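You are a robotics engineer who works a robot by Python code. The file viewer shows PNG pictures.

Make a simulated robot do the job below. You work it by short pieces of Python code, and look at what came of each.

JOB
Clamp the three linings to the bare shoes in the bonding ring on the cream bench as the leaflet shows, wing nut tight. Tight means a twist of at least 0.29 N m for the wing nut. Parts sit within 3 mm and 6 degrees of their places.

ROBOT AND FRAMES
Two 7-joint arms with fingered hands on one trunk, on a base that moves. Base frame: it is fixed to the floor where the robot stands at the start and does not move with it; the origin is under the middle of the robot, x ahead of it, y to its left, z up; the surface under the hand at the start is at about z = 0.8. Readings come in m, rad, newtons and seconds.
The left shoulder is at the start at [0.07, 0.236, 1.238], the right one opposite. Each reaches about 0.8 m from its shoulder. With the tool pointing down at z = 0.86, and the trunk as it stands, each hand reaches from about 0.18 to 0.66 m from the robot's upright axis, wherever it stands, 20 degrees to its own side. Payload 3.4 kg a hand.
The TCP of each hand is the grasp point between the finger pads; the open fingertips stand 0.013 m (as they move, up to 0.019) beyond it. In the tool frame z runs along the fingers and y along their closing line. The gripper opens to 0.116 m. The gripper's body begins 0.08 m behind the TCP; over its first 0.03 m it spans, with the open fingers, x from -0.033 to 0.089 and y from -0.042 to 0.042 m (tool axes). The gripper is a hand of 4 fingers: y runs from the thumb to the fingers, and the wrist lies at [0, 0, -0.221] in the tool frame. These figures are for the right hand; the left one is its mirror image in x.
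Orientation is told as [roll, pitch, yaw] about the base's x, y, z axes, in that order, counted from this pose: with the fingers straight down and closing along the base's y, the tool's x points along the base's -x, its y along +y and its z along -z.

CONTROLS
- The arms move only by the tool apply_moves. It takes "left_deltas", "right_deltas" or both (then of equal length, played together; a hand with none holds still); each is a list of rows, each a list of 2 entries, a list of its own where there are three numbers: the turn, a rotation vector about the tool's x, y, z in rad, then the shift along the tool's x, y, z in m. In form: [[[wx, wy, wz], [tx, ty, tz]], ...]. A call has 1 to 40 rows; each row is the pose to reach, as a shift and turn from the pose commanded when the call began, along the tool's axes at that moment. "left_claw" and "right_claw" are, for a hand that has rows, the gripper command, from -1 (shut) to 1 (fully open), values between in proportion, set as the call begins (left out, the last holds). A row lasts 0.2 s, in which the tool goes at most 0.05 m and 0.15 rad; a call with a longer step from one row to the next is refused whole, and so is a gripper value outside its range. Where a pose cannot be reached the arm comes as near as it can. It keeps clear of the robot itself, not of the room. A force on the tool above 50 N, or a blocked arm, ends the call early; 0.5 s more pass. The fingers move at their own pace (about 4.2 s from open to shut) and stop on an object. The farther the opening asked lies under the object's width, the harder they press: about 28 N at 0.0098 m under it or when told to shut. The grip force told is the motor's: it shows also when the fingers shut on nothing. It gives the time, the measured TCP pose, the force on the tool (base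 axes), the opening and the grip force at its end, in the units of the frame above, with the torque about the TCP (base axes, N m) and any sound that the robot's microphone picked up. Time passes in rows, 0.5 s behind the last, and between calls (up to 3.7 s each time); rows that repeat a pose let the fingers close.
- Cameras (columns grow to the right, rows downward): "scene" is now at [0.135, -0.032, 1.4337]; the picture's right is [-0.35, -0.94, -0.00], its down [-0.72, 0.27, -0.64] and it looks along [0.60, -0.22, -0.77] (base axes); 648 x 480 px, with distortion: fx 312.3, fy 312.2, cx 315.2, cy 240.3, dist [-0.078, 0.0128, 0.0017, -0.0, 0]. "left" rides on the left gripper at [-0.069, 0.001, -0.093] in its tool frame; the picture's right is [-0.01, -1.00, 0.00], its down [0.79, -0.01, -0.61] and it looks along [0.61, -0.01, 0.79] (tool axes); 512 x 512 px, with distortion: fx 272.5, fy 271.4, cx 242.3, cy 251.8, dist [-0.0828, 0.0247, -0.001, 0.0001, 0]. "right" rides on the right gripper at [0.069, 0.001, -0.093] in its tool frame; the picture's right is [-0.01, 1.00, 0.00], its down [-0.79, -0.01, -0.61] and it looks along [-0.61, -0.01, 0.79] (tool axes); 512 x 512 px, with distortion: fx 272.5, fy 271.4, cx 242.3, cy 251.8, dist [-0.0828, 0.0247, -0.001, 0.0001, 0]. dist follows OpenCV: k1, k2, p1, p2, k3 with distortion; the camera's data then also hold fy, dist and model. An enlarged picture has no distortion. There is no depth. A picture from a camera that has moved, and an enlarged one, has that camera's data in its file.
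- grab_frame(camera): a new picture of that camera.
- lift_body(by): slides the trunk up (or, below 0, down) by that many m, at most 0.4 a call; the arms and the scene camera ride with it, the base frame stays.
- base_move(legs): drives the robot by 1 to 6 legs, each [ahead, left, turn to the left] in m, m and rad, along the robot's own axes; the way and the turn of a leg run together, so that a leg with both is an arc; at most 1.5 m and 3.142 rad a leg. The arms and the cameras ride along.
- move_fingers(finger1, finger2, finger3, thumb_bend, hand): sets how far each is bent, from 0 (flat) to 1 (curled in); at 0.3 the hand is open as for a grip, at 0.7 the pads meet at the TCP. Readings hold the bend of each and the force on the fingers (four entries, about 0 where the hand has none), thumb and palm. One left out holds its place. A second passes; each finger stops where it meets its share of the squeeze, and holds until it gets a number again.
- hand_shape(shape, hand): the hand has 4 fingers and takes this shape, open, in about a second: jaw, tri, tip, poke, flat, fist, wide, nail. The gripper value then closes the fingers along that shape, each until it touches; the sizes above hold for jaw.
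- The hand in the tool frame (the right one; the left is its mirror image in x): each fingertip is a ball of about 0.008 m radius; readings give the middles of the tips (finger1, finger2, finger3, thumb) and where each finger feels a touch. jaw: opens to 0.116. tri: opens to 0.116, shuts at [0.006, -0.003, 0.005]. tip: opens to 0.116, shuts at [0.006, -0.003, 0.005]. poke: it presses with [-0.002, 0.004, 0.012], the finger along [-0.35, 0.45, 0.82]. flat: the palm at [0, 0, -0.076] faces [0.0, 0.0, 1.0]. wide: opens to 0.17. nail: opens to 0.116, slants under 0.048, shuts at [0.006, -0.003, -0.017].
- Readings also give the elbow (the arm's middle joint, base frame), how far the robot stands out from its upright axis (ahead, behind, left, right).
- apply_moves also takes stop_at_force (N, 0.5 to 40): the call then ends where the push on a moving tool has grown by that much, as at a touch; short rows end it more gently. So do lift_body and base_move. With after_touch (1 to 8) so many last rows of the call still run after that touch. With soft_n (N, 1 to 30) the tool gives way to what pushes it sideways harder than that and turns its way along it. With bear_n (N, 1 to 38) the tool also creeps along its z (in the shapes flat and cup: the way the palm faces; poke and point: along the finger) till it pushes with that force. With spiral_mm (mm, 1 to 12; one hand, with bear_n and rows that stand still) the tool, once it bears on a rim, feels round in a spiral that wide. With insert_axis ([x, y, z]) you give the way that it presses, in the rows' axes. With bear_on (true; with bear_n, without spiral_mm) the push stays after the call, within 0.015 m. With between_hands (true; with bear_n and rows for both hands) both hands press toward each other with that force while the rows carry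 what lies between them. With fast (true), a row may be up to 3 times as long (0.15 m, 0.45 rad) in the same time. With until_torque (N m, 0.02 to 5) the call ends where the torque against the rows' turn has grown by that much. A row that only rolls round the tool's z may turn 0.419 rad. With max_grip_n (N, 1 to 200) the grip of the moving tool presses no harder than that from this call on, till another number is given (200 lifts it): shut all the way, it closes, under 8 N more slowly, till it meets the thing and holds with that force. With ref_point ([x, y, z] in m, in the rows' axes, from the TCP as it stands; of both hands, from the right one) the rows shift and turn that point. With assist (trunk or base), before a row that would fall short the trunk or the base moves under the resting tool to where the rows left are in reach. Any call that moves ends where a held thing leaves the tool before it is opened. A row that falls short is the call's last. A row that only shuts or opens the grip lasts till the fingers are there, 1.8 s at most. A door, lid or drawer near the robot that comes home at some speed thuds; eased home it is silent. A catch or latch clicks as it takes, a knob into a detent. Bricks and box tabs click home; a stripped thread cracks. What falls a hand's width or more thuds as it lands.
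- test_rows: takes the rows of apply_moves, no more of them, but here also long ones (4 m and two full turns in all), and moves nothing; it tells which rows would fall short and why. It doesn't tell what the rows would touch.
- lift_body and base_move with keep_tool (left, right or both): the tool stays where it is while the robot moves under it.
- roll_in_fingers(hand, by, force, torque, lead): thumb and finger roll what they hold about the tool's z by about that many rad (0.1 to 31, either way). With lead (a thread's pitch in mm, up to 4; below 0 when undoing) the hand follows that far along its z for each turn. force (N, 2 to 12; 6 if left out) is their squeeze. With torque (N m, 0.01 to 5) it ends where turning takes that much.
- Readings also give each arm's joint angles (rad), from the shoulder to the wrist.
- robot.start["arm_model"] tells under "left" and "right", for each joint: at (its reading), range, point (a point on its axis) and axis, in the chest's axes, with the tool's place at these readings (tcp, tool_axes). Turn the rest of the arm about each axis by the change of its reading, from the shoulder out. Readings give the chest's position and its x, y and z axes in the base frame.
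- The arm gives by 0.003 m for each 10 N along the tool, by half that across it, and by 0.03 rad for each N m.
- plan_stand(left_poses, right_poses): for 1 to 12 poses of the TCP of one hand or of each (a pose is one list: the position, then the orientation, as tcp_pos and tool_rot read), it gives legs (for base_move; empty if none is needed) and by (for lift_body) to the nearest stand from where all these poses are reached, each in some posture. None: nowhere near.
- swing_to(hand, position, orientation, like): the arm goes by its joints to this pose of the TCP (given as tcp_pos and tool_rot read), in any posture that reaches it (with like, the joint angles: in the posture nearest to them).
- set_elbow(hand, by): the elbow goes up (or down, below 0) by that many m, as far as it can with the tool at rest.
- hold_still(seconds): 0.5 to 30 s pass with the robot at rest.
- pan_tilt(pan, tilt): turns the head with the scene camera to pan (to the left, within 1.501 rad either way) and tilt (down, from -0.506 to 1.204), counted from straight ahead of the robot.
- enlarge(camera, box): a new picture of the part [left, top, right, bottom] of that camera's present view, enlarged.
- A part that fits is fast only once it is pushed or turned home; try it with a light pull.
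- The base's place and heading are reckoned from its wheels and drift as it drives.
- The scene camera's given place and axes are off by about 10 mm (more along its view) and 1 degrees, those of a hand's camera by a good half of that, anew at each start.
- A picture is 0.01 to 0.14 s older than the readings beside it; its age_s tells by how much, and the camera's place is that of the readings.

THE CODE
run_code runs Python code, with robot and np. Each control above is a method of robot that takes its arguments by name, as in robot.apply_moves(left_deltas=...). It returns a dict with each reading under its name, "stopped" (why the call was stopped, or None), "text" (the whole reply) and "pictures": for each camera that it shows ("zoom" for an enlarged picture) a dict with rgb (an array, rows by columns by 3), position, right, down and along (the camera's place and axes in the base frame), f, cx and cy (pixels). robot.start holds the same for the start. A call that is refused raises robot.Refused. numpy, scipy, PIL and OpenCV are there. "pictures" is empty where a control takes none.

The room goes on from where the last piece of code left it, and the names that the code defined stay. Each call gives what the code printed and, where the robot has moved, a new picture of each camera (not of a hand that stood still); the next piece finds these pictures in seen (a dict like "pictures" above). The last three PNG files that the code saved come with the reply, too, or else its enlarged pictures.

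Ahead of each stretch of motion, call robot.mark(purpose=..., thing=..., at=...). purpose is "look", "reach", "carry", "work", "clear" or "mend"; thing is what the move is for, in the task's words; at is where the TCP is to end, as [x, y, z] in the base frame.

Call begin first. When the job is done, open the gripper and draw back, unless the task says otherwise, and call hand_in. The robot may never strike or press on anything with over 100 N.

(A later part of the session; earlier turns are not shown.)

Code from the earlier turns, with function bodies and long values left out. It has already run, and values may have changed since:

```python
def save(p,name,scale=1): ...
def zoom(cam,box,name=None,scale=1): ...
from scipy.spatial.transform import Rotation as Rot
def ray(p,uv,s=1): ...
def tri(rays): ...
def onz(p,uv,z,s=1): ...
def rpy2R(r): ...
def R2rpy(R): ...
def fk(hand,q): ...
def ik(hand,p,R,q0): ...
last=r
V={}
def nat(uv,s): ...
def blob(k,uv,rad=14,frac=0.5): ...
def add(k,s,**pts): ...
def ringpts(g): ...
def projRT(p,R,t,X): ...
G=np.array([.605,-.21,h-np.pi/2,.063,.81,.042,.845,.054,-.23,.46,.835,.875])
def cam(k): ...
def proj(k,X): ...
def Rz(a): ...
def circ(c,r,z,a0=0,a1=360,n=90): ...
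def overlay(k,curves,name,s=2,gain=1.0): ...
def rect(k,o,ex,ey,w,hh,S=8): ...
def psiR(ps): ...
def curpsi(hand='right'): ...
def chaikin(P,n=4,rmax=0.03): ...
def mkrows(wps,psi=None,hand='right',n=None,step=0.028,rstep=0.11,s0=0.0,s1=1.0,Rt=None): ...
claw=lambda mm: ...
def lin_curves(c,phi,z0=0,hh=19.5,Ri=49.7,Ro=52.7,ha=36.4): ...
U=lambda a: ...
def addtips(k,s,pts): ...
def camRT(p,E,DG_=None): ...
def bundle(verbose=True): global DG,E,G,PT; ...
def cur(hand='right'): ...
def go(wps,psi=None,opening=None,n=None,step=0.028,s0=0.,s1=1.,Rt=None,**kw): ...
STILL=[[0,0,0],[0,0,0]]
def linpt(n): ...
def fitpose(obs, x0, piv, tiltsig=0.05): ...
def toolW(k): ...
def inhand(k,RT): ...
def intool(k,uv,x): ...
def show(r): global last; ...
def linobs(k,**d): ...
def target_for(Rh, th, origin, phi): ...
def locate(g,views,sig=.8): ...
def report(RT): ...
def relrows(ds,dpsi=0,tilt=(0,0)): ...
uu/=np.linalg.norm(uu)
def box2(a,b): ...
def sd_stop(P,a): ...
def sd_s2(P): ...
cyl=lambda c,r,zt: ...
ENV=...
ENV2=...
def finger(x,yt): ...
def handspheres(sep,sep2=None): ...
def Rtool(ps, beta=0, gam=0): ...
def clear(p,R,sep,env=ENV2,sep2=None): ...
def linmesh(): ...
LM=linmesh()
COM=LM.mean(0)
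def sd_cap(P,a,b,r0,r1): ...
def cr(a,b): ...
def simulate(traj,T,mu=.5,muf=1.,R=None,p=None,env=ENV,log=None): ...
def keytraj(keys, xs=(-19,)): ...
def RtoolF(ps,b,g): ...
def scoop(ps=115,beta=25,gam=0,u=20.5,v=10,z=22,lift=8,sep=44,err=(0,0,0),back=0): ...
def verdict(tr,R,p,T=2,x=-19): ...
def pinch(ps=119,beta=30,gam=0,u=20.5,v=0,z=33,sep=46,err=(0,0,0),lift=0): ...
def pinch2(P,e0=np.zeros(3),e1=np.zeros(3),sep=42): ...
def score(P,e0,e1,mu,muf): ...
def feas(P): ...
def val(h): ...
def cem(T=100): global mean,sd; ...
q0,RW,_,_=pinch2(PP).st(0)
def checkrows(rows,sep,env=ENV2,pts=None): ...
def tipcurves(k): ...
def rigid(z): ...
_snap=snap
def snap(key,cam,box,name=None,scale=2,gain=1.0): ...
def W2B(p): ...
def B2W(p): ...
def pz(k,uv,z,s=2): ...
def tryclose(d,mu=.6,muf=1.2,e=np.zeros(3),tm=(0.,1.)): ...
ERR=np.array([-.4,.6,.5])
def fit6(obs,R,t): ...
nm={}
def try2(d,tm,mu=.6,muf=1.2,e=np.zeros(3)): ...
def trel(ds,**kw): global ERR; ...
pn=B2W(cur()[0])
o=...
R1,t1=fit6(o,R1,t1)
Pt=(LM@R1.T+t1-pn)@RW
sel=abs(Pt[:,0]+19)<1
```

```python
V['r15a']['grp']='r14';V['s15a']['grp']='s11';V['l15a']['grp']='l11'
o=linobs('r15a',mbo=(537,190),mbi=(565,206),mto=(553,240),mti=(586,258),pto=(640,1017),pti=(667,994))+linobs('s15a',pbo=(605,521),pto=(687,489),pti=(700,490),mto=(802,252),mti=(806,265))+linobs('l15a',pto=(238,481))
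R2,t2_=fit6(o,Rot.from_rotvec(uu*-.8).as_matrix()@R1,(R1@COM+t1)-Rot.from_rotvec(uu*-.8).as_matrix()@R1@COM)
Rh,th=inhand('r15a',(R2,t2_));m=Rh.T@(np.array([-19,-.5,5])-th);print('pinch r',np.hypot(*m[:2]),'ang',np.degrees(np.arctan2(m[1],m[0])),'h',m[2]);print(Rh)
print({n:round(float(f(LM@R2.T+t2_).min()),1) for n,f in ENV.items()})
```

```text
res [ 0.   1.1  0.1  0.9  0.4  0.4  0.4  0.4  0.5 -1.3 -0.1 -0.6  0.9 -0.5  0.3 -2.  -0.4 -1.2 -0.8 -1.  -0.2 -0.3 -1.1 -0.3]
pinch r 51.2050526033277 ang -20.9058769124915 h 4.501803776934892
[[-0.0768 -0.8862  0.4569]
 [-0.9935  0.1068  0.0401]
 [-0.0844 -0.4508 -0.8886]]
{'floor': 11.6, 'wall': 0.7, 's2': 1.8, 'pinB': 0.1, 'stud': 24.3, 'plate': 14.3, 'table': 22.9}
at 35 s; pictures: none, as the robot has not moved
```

```python
def full_target(Rh,th,mp,pos,phi):
    Rw=Rz(np.radians(phi))@Rh.T;return np.array(pos,float)-Rw@(Rh@np.array(mp,float)+th),Rw
def psi_of(Rw,near):
    ps=np.degrees(R2rpy(Rw)[2])-90;return near+(ps-near+180)%360-180
p,Rw=full_target(Rh,th,[47.4,0,0],[182,25,26],92);print(p,psi_of(Rw,90),Rw[:,2])
OFF=np.zeros(6)
wps=[pn+[2,4,32],p+[-25,0,28],p]
rows=mkrows(wps,psi_of(Rw,90),Rt=Rz(G[2])@Rw,n=11,s0=.2,s1=.9);print(checkrows(rows,16))
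p0,R0_=cur();mn={}
for rv,d in rows:
    Q=(LM@Rh.T+th)@(Rz(-G[2])@R0_@Rot.from_rotvec(rv).as_matrix()).T+B2W(p0+R0_@d)
    print({n:round(float(f(Q).min()),1) for n,f in ENV2.items() if f(Q).min()<15},end=' ')
tx=robot.test_rows(right_deltas=rows)['text'];print(tx)
if tx.startswith('every'):
    robot.mark(purpose='mend',thing='first lining',at=W2B(p-[0,0,20]).tolist())
    show(robot.apply_moves(right_deltas=rows))
    snap('r16a','right',[160,220,330,390],'a.png',gain=1.4);snap('s16a','scene',[370,245,450,315],'b.png');snap('l16a','left',[200,365,290,455],'c.png',gain=1.5);
```

```text
[214.8204  25.0453  43.6459] 87.04665848999883 [ 0.4535 -0.0686 -0.8886]
{'wall': 3.5}
{'wall': 6.3, 's2': 7.7, 'pinB': 3.7} {'pinB': 9.8} {} {} {} {} {} {} {} {} {} {} {} every row is in reach
right fingertips at the last pose, as now bent (base frame): [[0.533, -0.442, 0.847], [0.547, -0.411, 0.829], [0.561, -0.418, 0.828], [0.545, -0.447, 0.846]]
stopped: None | t 38.1 | tcpW [215.4  24.9  45. ] rot [0.038, 0.474] psi 86.8
contact_force: [-0.3, -0.3, -0.3] | wrist_torque: [-0.04, 0.01, -0.02] | opening: 0.0 | grasp_force: 3.2 | bend: [0.71, 0.7, 0.7, 0.71] | finger forces: [0.0, 2.6, 2.5, 0.0, 0.0, 0.0] | fingertips: [[0.0184, 0.0075, 0.0035], [-0.0188, 0.0085, 0.0039], [-0.0195, -0.0082, 0.0049], [0.0199, -0.0051, 0.0038]] | touch: [-, [-0.0187, 0.0011, 0.0038], [-0.0194, -0.0013, 0.0042], -] | joint angles: [0.597, 1.035, -0.976, 1.737, -2.402, 1.702, 0.702]
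at 38 s; pictures: scene, right, a.png, b.png, c.png
```

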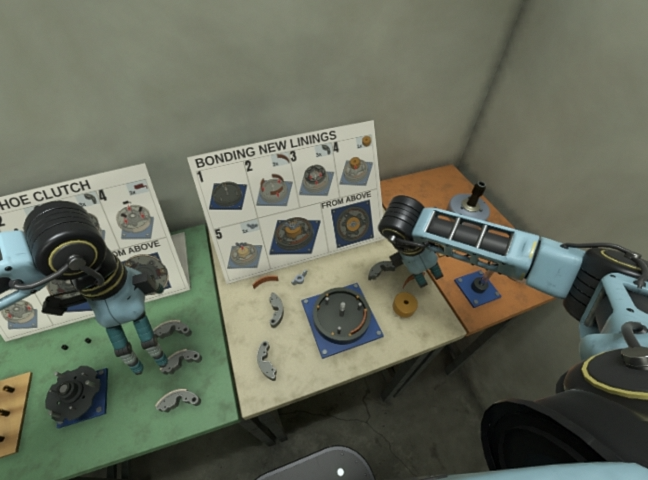

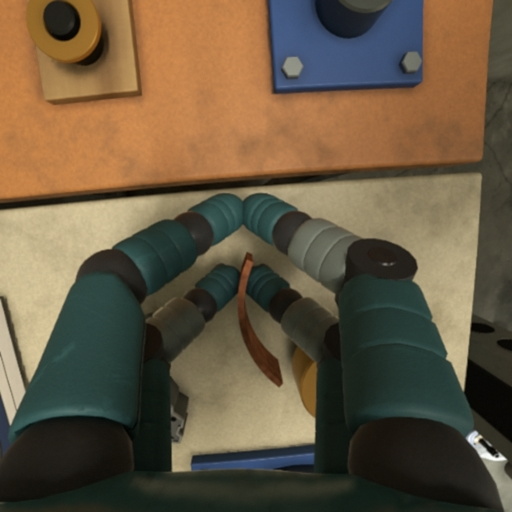

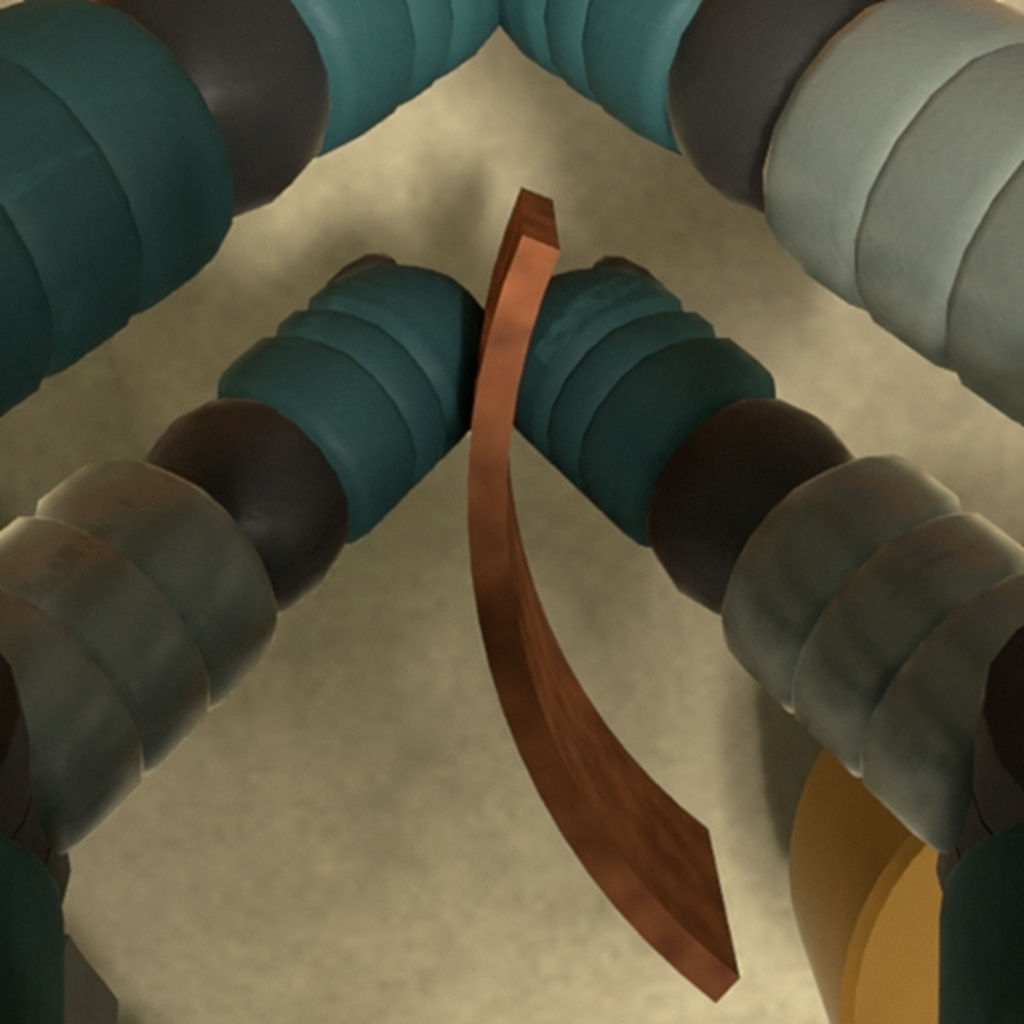

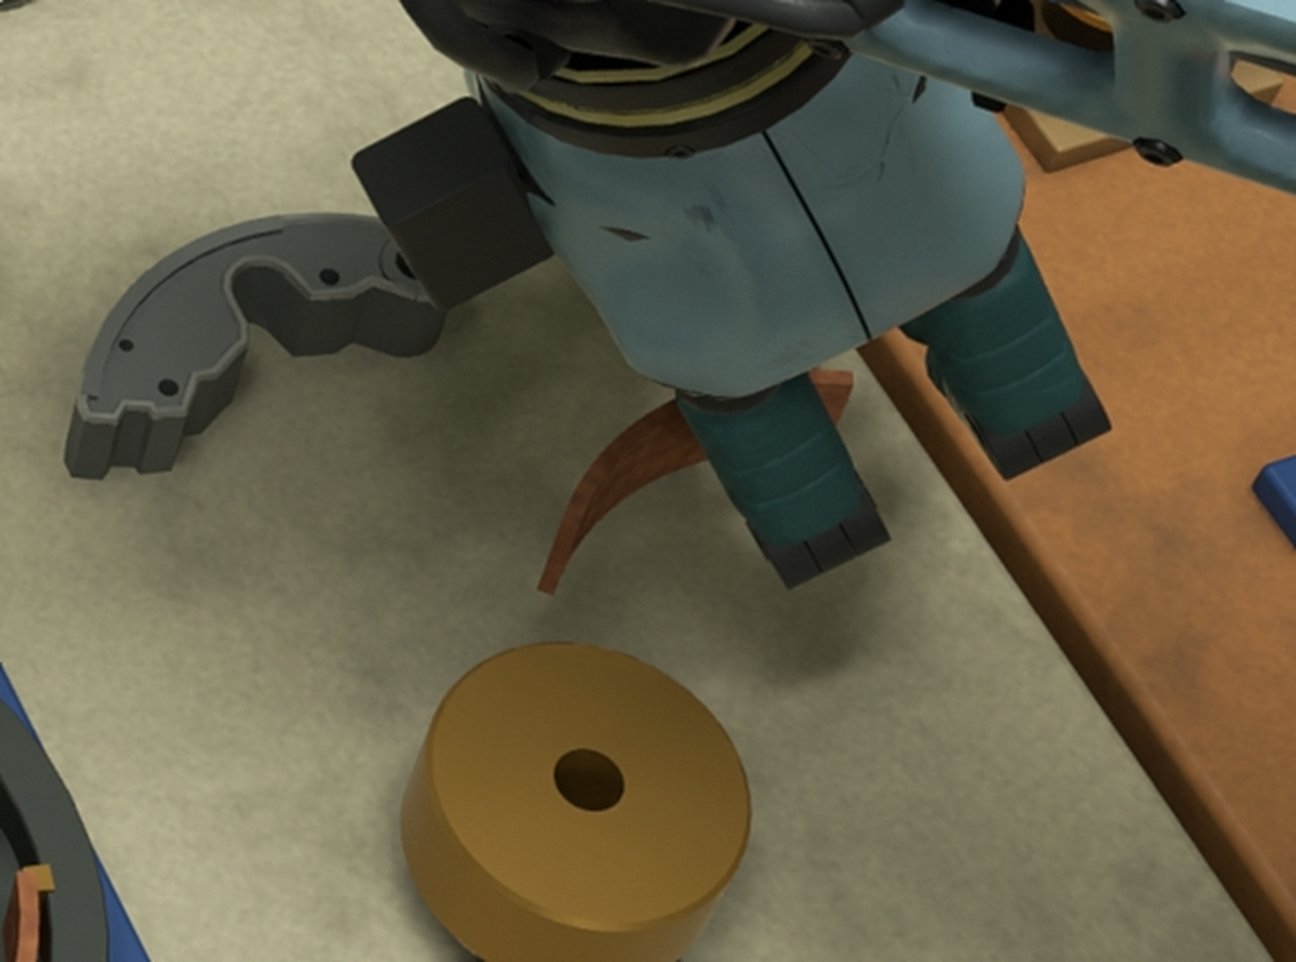

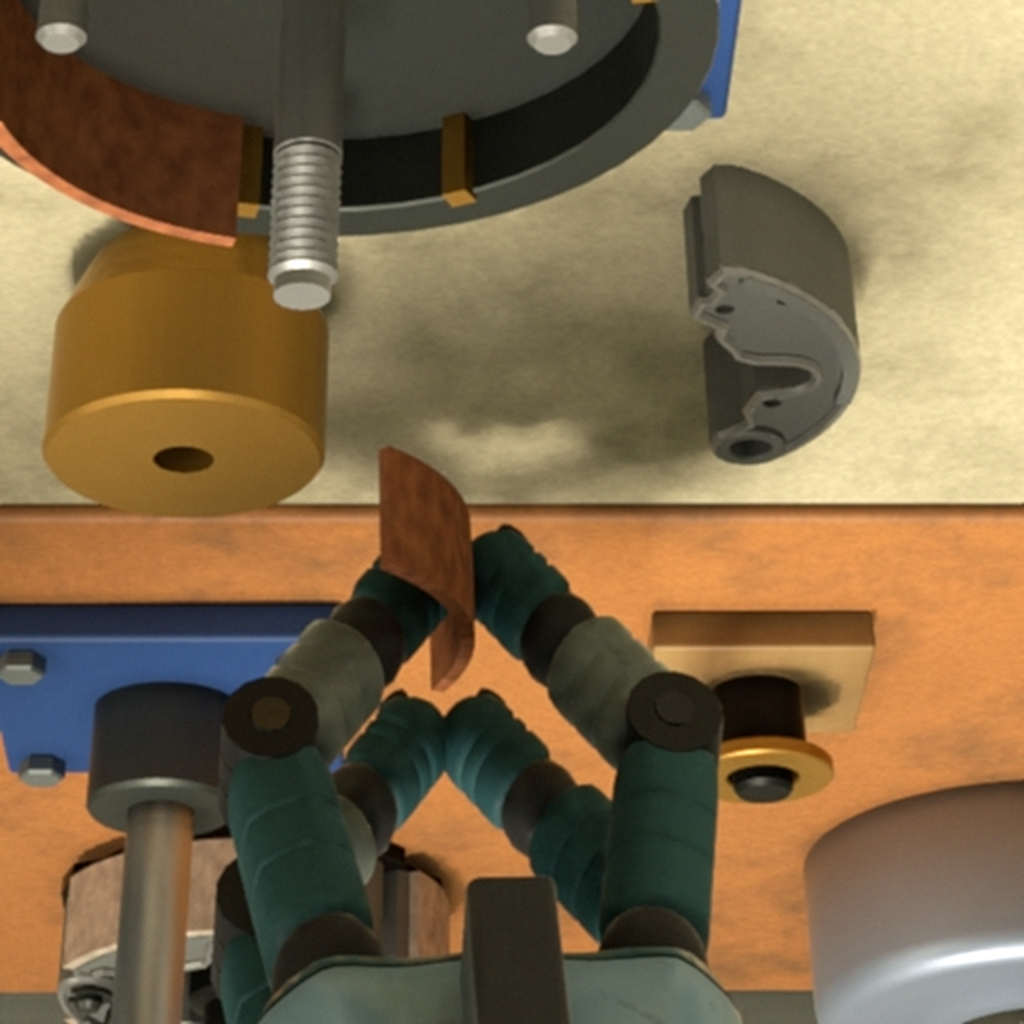

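```python
V['s16a']['grp']='s11';V['l16a']['grp']='l11'
o=linobs('r16a',mbo=(522,188),mbi=(552,200),mto=(522,235),mti=(560,249),pto=(717,1002),pti=(739,977),pbi=(708,829))
RTh=fitpose(o,[182,25,26,98],[47.4,0,0],.3);Rh,th=inhand('r16a',RTh)
o2=linobs('s16a',pto=(537,590),pti=(552,595),mto=(853,372),mti=(852,387))+linobs('l16a',pbi=(379,450),pbo=(388,446),pti=(380,569),mti=(431,686),mto=(442,690))
RTs=fitpose(o2,[182,25,26,98],[47.4,0,0],.3)
m=Rh.T@(np.array([-19,0,5])-th);print('h',m[2],'ball z',(RTs[0]@m+RTs[1])[2],(RTh[0]@m+RTh[1])[2])
```

```text
fit piv [183.   22.3  28.1] yaw 99.3 tilt deg [-2.2  0.3] rms px 0.36 origin [190.7 -24.5  29.8]
fit piv [178.1  23.2  31.8] yaw 103.5 tilt deg [15.1  0.3] rms px 8.02 origin [189.1 -21.3  19.8]
h 4.042815664174727 ball z 36.77173800348581 31.920504326360742
at 38 s; pictures: none, as the robot has not moved
```

```python
show(robot.apply_moves(right_deltas=relrows([[1,2,-5],[2,4,-10],[3,5,-15],[3,5,-18],[3,5,-20.3]],tilt=(2.2,0)),stop_at_force=3))
show(robot.apply_moves(right_deltas=[STILL],right_claw=claw(22)))
snap('r17a','right',[160,220,330,390],'a.png',gain=1.4);snap('l17a','left',[200,365,290,455],'c.png',gain=1.5);
```

```text
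stopped: None | t 39.5 | tcpW [217.9  29.6  24.6] rot [0.001, 0.473] psi 86.1
contact_force: [0.7, -1.5, 2.0] | wrist_torque: [0.0, -0.04, 0.0] | opening: 0.0 | grasp_force: 2.6 | bend: [0.71, 0.7, 0.7, 0.71] | finger forces: [0.0, 2.6, 4.9, 0.0, 0.0, 0.0] | fingertips: [[0.0184, 0.0075, 0.0035], [-0.0188, 0.0085, 0.0039], [-0.0195, -0.0082, 0.0049], [0.0199, -0.0051, 0.0038]] | touch: [-, [-0.0174, 0.0015, 0.0039], [-0.0208, -0.0045, 0.009], -] | joint angles: [0.578, 1.012, -0.993, 1.691, -2.447, 1.634, 0.717]
stopped: None | t 40.9 | tcpW [217.7  29.3  24.5] rot [0.003, 0.473] psi 86.1
contact_force: [0.2, 0.5, 2.4] | mean force: [-0.09, -0.09, 2.13] | wrist_torque: [0.02, -0.05, 0.0] | opening: 0.0239 | grasp_force: 0.1 | bend: [0.63, 0.6, 0.6, 0.62] | finger forces: [0.0, 1.2, 1.5, 0.0, 0.1, 0.0] | fingertips: [[0.0193, 0.0181, 0.0051], [-0.0188, 0.0213, 0.0053], [-0.0183, -0.0217, 0.0051], [0.0185, -0.0189, 0.005]] | touch: [-, [-0.0235, 0.0238, 0.0144], [-0.0231, -0.0239, 0.014], -] | joint angles: [0.578, 1.012, -0.993, 1.689, -2.447, 1.634, 0.716]
at 41 s; pictures: scene, right, a.png, c.png
```

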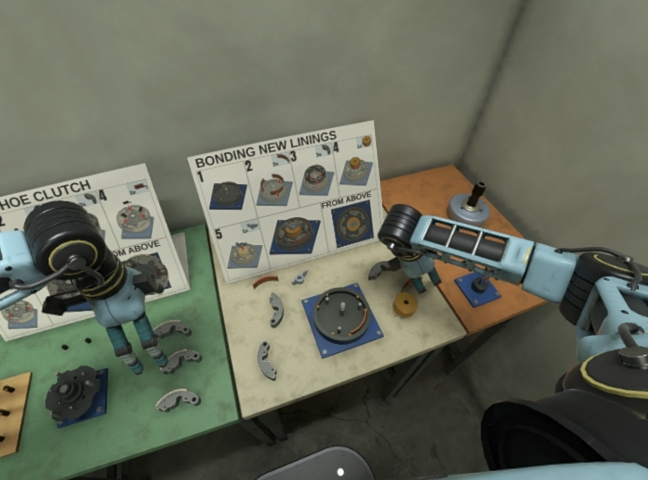

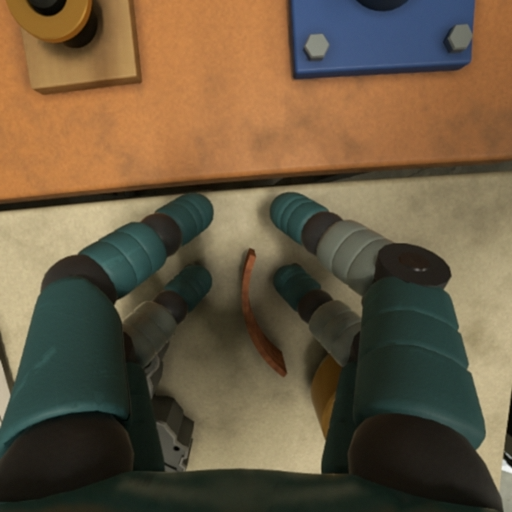

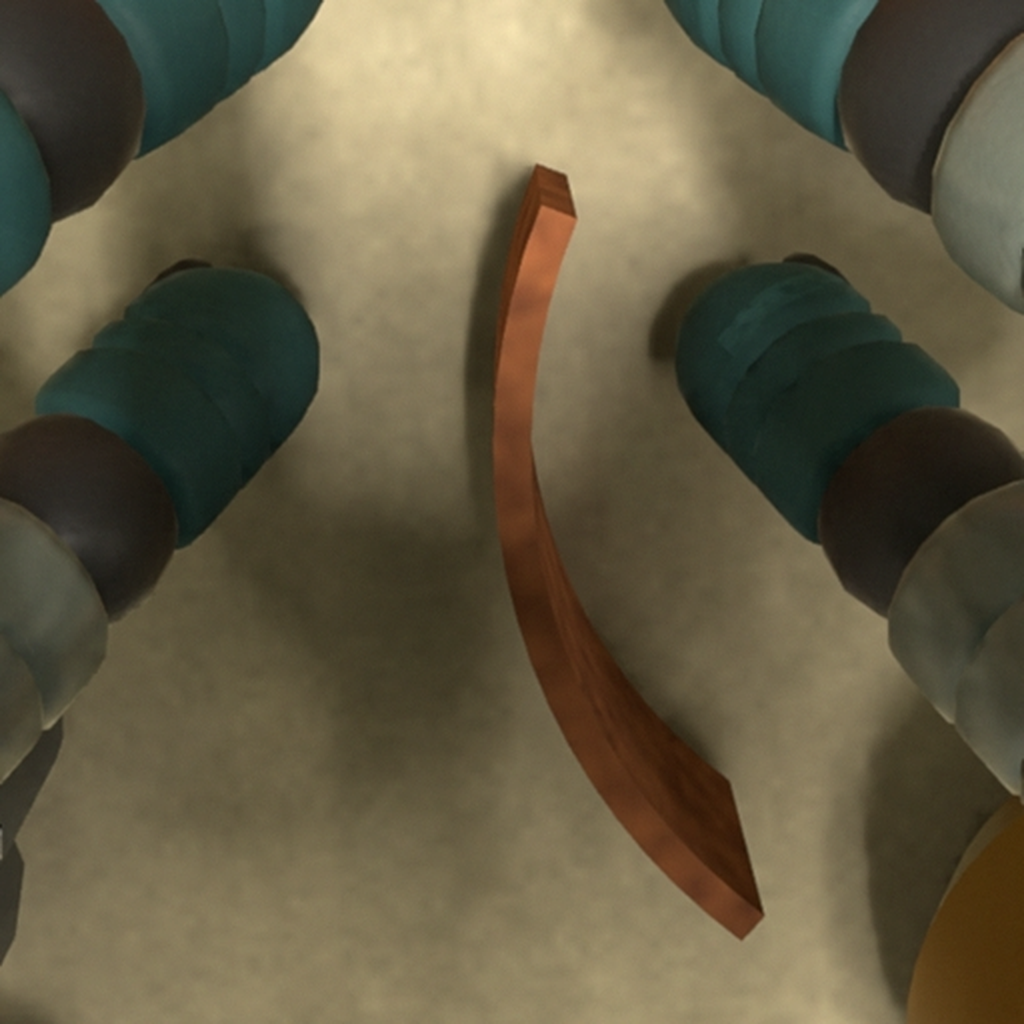

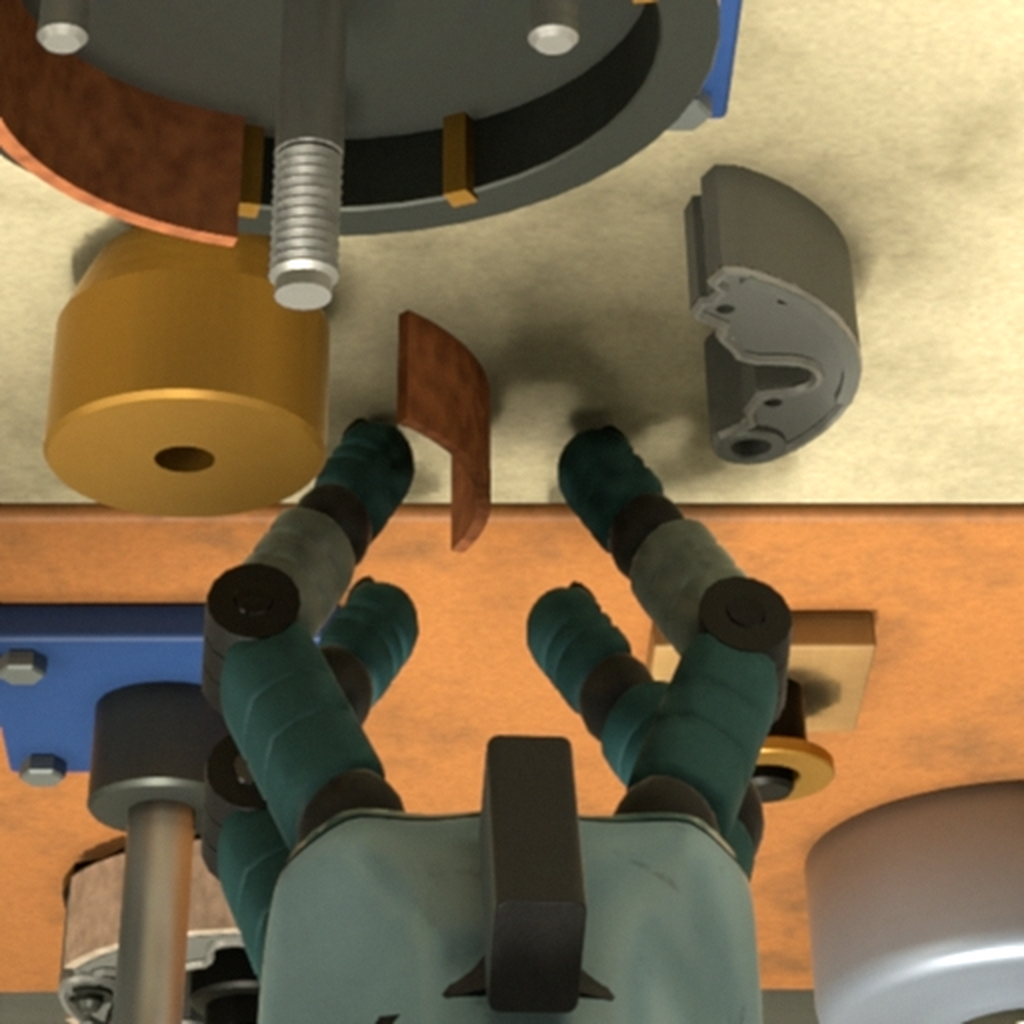

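```python
RT=fitpose(linobs('r17a',mbo=(537,163),mbi=(567,175),mto=(541,203),mti=(577,217),pto=(742,940),pti=(765,914),pbi=(728,779)),[185,27,15,98],[47.4,0,12.8],.005)
gp=RT[0]@[47.4,0,12.8]+RT[1];yaw=np.degrees(np.arctan2(RT[0][1,0],RT[0][0,0]))%360
ENV2['sh3p']=cyl((170.3,81),8,22.3)
pn=B2W(cur()[0]);rows=mkrows([(pn+gp)/2+[0,2,9],gp+[0,0,5]],yaw,n=6)
for sp in (32,38): print(checkrows(rows,sp,pts=LM@RT[0].T+RT[1]))
print([checkrows(rows[i:i+1],33,pts=LM@RT[0].T+RT[1]) for i in range(len(rows))])
```

```text
fit piv [186.5  25.   15. ] yaw 100.7 tilt deg [-0.   0.1] rms px 0.54 origin [195.3 -21.6   2.3]
{'table': 3.1, 'pts': 2.1, 'cone': 3.6}
{'table': 3.1, 'pts': 5.1, 'cone': 3.0}
[{'table': 3.1, 'pts': 6.8}, {'table': 5.9, 'pts': 6.7}, {'table': 7.5, 'pts': 4.4}, {'table': 6.7, 'cone': 7.7, 'pts': 2.6}, {'table': 5.3, 'cone': 4.6, 'pts': 4.3}, {'table': 4.8, 'cone': 3.5, 'pts': 5.6}]
at 41 s; pictures: none, as the robot has not moved
```

```python
rows=mkrows([(pn+gp)/2+[0,5,12],gp+[0,0.5,5]],yaw,n=7)
show(robot.apply_moves(right_deltas=rows))
snap('r18a','right',[160,130,340,330],'a.png',gain=1.4);
```

```text
stopped: None | t 42.8 | tcpW [187.4  26.5  19.7] rot [-0.004, 0.0] psi 100.7
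contact_force: [-0.2, -0.2, -0.6] | wrist_torque: [0.0, 0.0, -0.03] | opening: 0.0211 | grasp_force: 0.0 | bend: [0.63, 0.62, 0.62, 0.62] | finger forces: [0.0, 0.0, 0.0, 0.0, 0.0, 0.0] | fingertips: [[0.0193, 0.0181, 0.0051], [-0.0191, 0.0191, 0.0052], [-0.0188, -0.0188, 0.0051], [0.0185, -0.0189, 0.005]] | joint angles: [0.475, 1.18, -0.864, 1.7, -1.979, 1.281, 0.271]
at 43 s; pictures: scene, right, a.png
```

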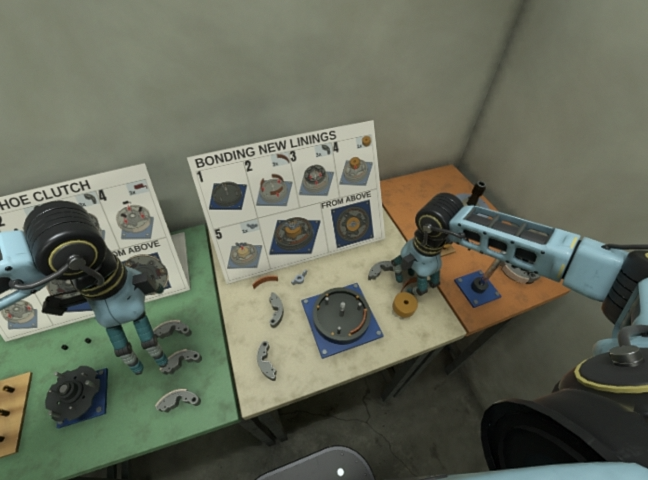

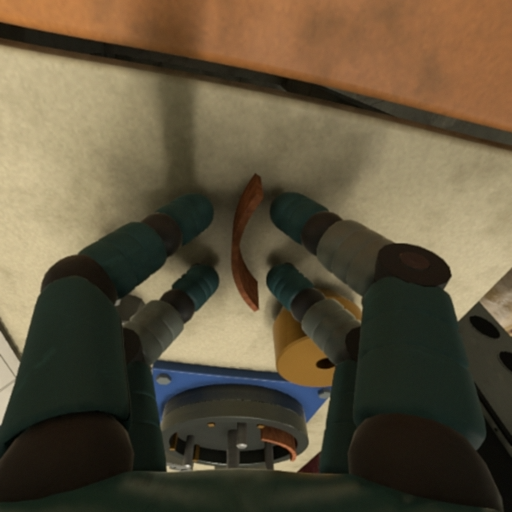

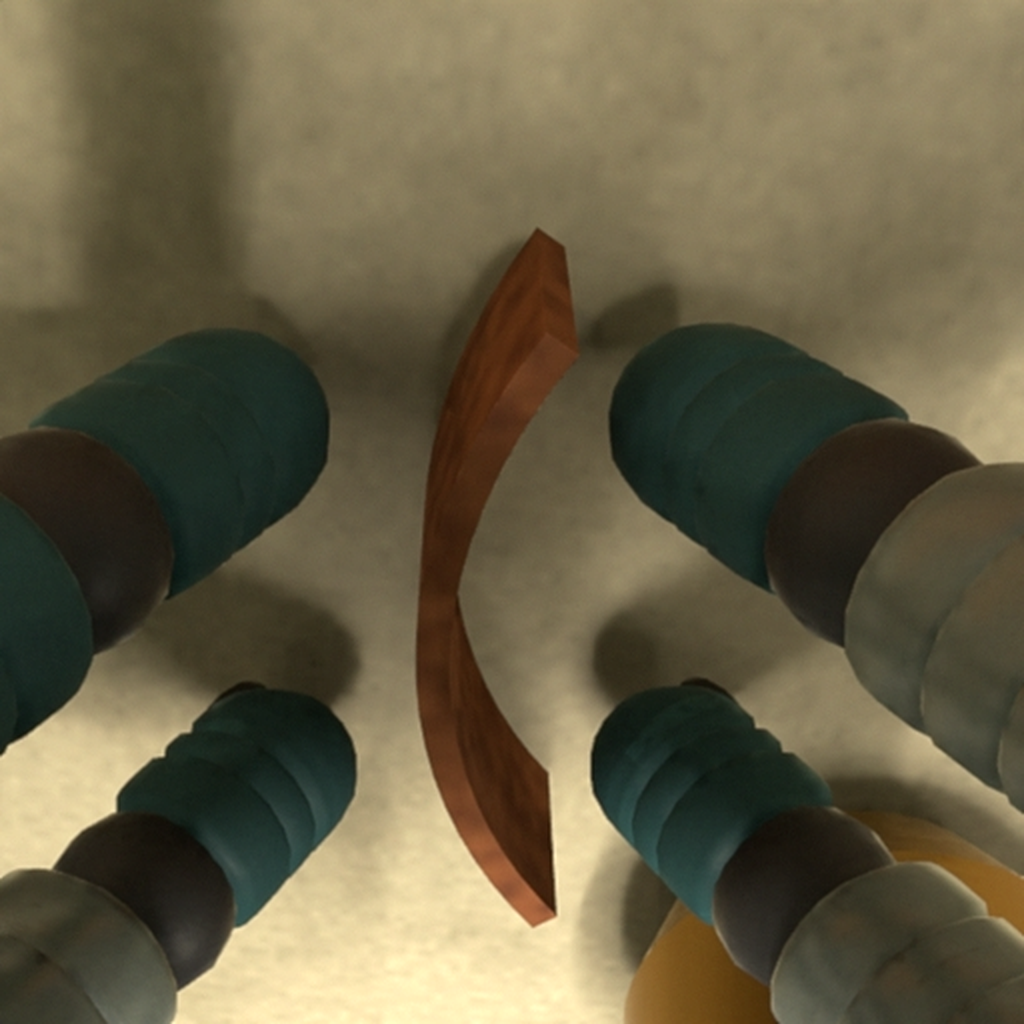

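```python
RT=fitpose(linobs('r18a',mbo=(538,228),mbi=(565,247),mto=(548,333),mti=(579,354),pto=(533,927),pti=(556,915),pbi=(548,771)),[185,27,15,98],[47.4,0,12.8],.005)
Rh,th=inhand('r18a',RT);d=Rh@[47.4,0,12.8]+th-[0,0,5];print(d)
if np.linalg.norm(d)<3:
    trel([d*.7]*2,right_claw=-1,max_grip_n=4)
    snap('r19a','right',[160,130,340,330],'a.png',gain=1.4)
```

```text
fit piv [186.6  25.8  15.6] yaw 100.7 tilt deg [ 0. -0.] rms px 0.3 origin [195.4 -20.8   2.8]
[-0.9152  0.6165 -0.8543]
stopped: None | t 44.4 | tcpW [188.2  24.9  19.8] rot [-0.004, -0.002] psi 100.7
contact_force: [0.2, -0.4, 0.4] | wrist_torque: [-0.04, -0.03, -0.02] | opening: 0.0008 | grasp_force: 3.9 | bend: [0.7, 0.7, 0.7, 0.71] | finger forces: [3.2, 4.5, 4.5, 0.0, 3.2, 0.0] | fingertips: [[0.0191, 0.0082, 0.004], [-0.0189, 0.0076, 0.0047], [-0.0185, -0.0084, 0.0052], [0.019, -0.009, 0.0041]] | touch: [[0.0223, 0.0031, 0.004], [-0.0204, 0.0015, 0.0047], [-0.0166, -0.0019, 0.0048], [0.0174, -0.0019, 0.0042]] | joint angles: [0.473, 1.183, -0.864, 1.703, -1.977, 1.279, 0.272]
moved(tool) [ 0.5  1.7 -0.1] ERR [ 0.5 -0.2 -1.3]
at 44 s; pictures: scene, right, a.png
```

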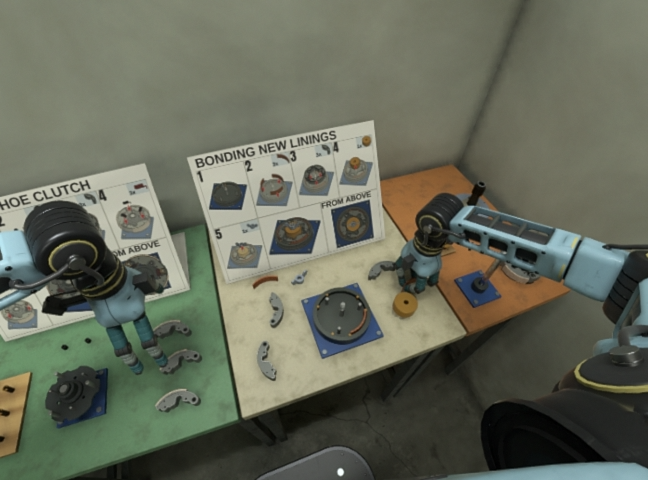

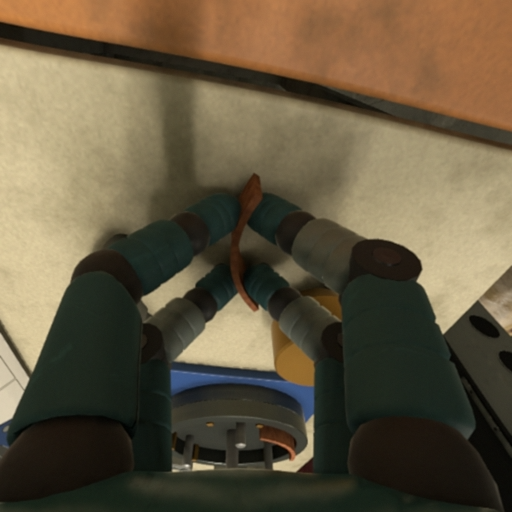

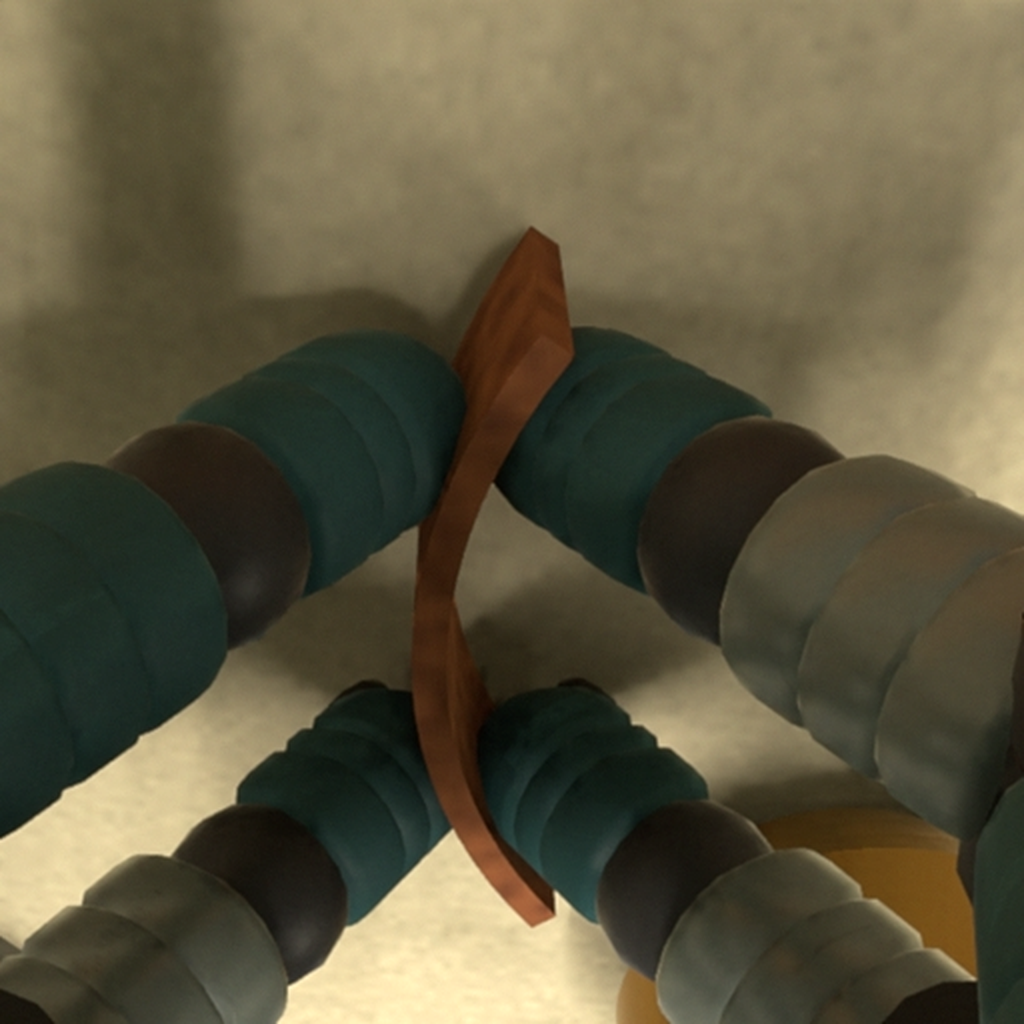

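```python
def reading(): return np.array(last['right_tcp_pos']),rpy2R(last['right_tool_rot'])
EST=[(V['r18a']['tcp']+reading()[0])/2,reading()[1]]
def cur(hand='right'):
    if hand=='right': return EST[0].copy(),EST[1].copy()
    return np.array(last['left_tcp_pos']),rpy2R(last['left_tool_rot'])
def blend(w):
    p,R=reading();EST[0]=EST[0]+w*(p-EST[0]);EST[1]=EST[1]@Rot.from_rotvec(w*Rot.from_matrix(EST[1].T@R).as_rotvec()).as_matrix()
def mv(rows,**kw):
    p0,R0_=cur();show(robot.apply_moves(right_deltas=rows,**kw))
    rv,d=map(np.array,rows[-1]);EST[0]=p0+R0_@d;EST[1]=R0_@Rot.from_rotvec(rv).as_matrix()
    dv=B2W(reading()[0])-B2W(EST[0])
    if last['stopped'] or 'bear_n' in kw or 'soft_n' in kw or np.linalg.norm(dv)>5: blend(1)
    elif np.linalg.norm(d)>.04: blend(.3)
    print('EST',B2W(EST[0]).round(1),'reading-cmd',dv.round(1))
def go(wps,psi=None,opening=None,n=None,step=0.028,s0=0.,s1=1.,Rt=None,**kw):
    if opening is not None: kw['right_claw']=claw(opening)
    mv(mkrows(wps,psi,n=n,step=step,s0=s0,s1=s1,Rt=Rt),**kw)
def snap(key,cam,box,name=None,scale=2,gain=1.0):
    z=_snap(key,cam,box,name,scale,gain);z['grp']={'scene':'s11','left':'l11'}.get(cam)
    if cam=='right': z['tcp']=EST[0].copy();z['rot']=R2rpy(EST[1]);rigid(z)
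def relocate(g,views,w=1.):
    d=locate(g,views)*w;k=views[0];EST[0]=V[k]['tcp']+d[3:];EST[1]=Rot.from_rotvec(d[:3]).as_matrix()@rpy2R(V[k]['rot']);print('EST',B2W(EST[0]).round(1))
RT=fitpose(linobs('r19a',mbo=(532,226),mbi=(559,246),mto=(543,334),mti=(574,355),pto=(532,926),pti=(555,915)),[185,27,15,98],[47.4,0,12.8],.03)
Rh,th=inhand('r19a',RT);pb=Rh@[47.4,0,0]+th;print(pb)
p,ps=target_for(Rh,pb,[*(47*U(66.5)),41],66.5);ps%=360;print(p,ps)
robot.mark(purpose='carry',thing='first lining',at=W2B(p-[0,0,9]).tolist())
go([[187,27,72],[p[0]+5,p[1]+2,76],p],ps,s0=.2,s1=.85)
snap('r20a','right',[150,130,350,330],'a.png',gain=1.5);snap('r20b','right',[140,0,480,340],'b.png',gain=1.3);snap('l20a','left',[170,318,280,428],'c.png',gain=1.5);
```

```text
fit piv [187.5  24.5  16.1] yaw 101.0 tilt deg [ 0.4 -0.1] rms px 0.15 origin [196.6 -21.9   2.9]
[-0.6637  0.2814 16.5827]
[19.462  43.0925 57.5827] 66.27652552687998
stopped: None | t 46.9 | tcpW [16.8 43.8 57. ] rot [0.001, -0.002] psi 66.4
contact_force: [-0.2, 0.0, -0.4] | wrist_torque: [0.02, 0.04, -0.01] | opening: 0.0002 | grasp_force: 4.2 | bend: [0.7, 0.7, 0.7, 0.71] | finger forces: [3.2, 4.6, 4.5, 0.0, 3.0, 0.0] | fingertips: [[0.0191, 0.0082, 0.004], [-0.0195, 0.0078, 0.0043], [-0.0185, -0.0084, 0.0052], [0.019, -0.009, 0.0041]] | touch: [[0.0221, 0.003, 0.0045], [-0.0203, 0.0025, 0.0049], [-0.0159, -0.0023, 0.0052], [0.0172, -0.0021, 0.004]] | joint angles: [0.627, 0.789, -0.908, 1.819, -2.185, 1.616, 1.227]
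EST [18.7 43.3 57.4] reading-cmd [-2.6  0.7 -0.5]
at 47 s; pictures: scene, right, a.png, b.png, c.png
```

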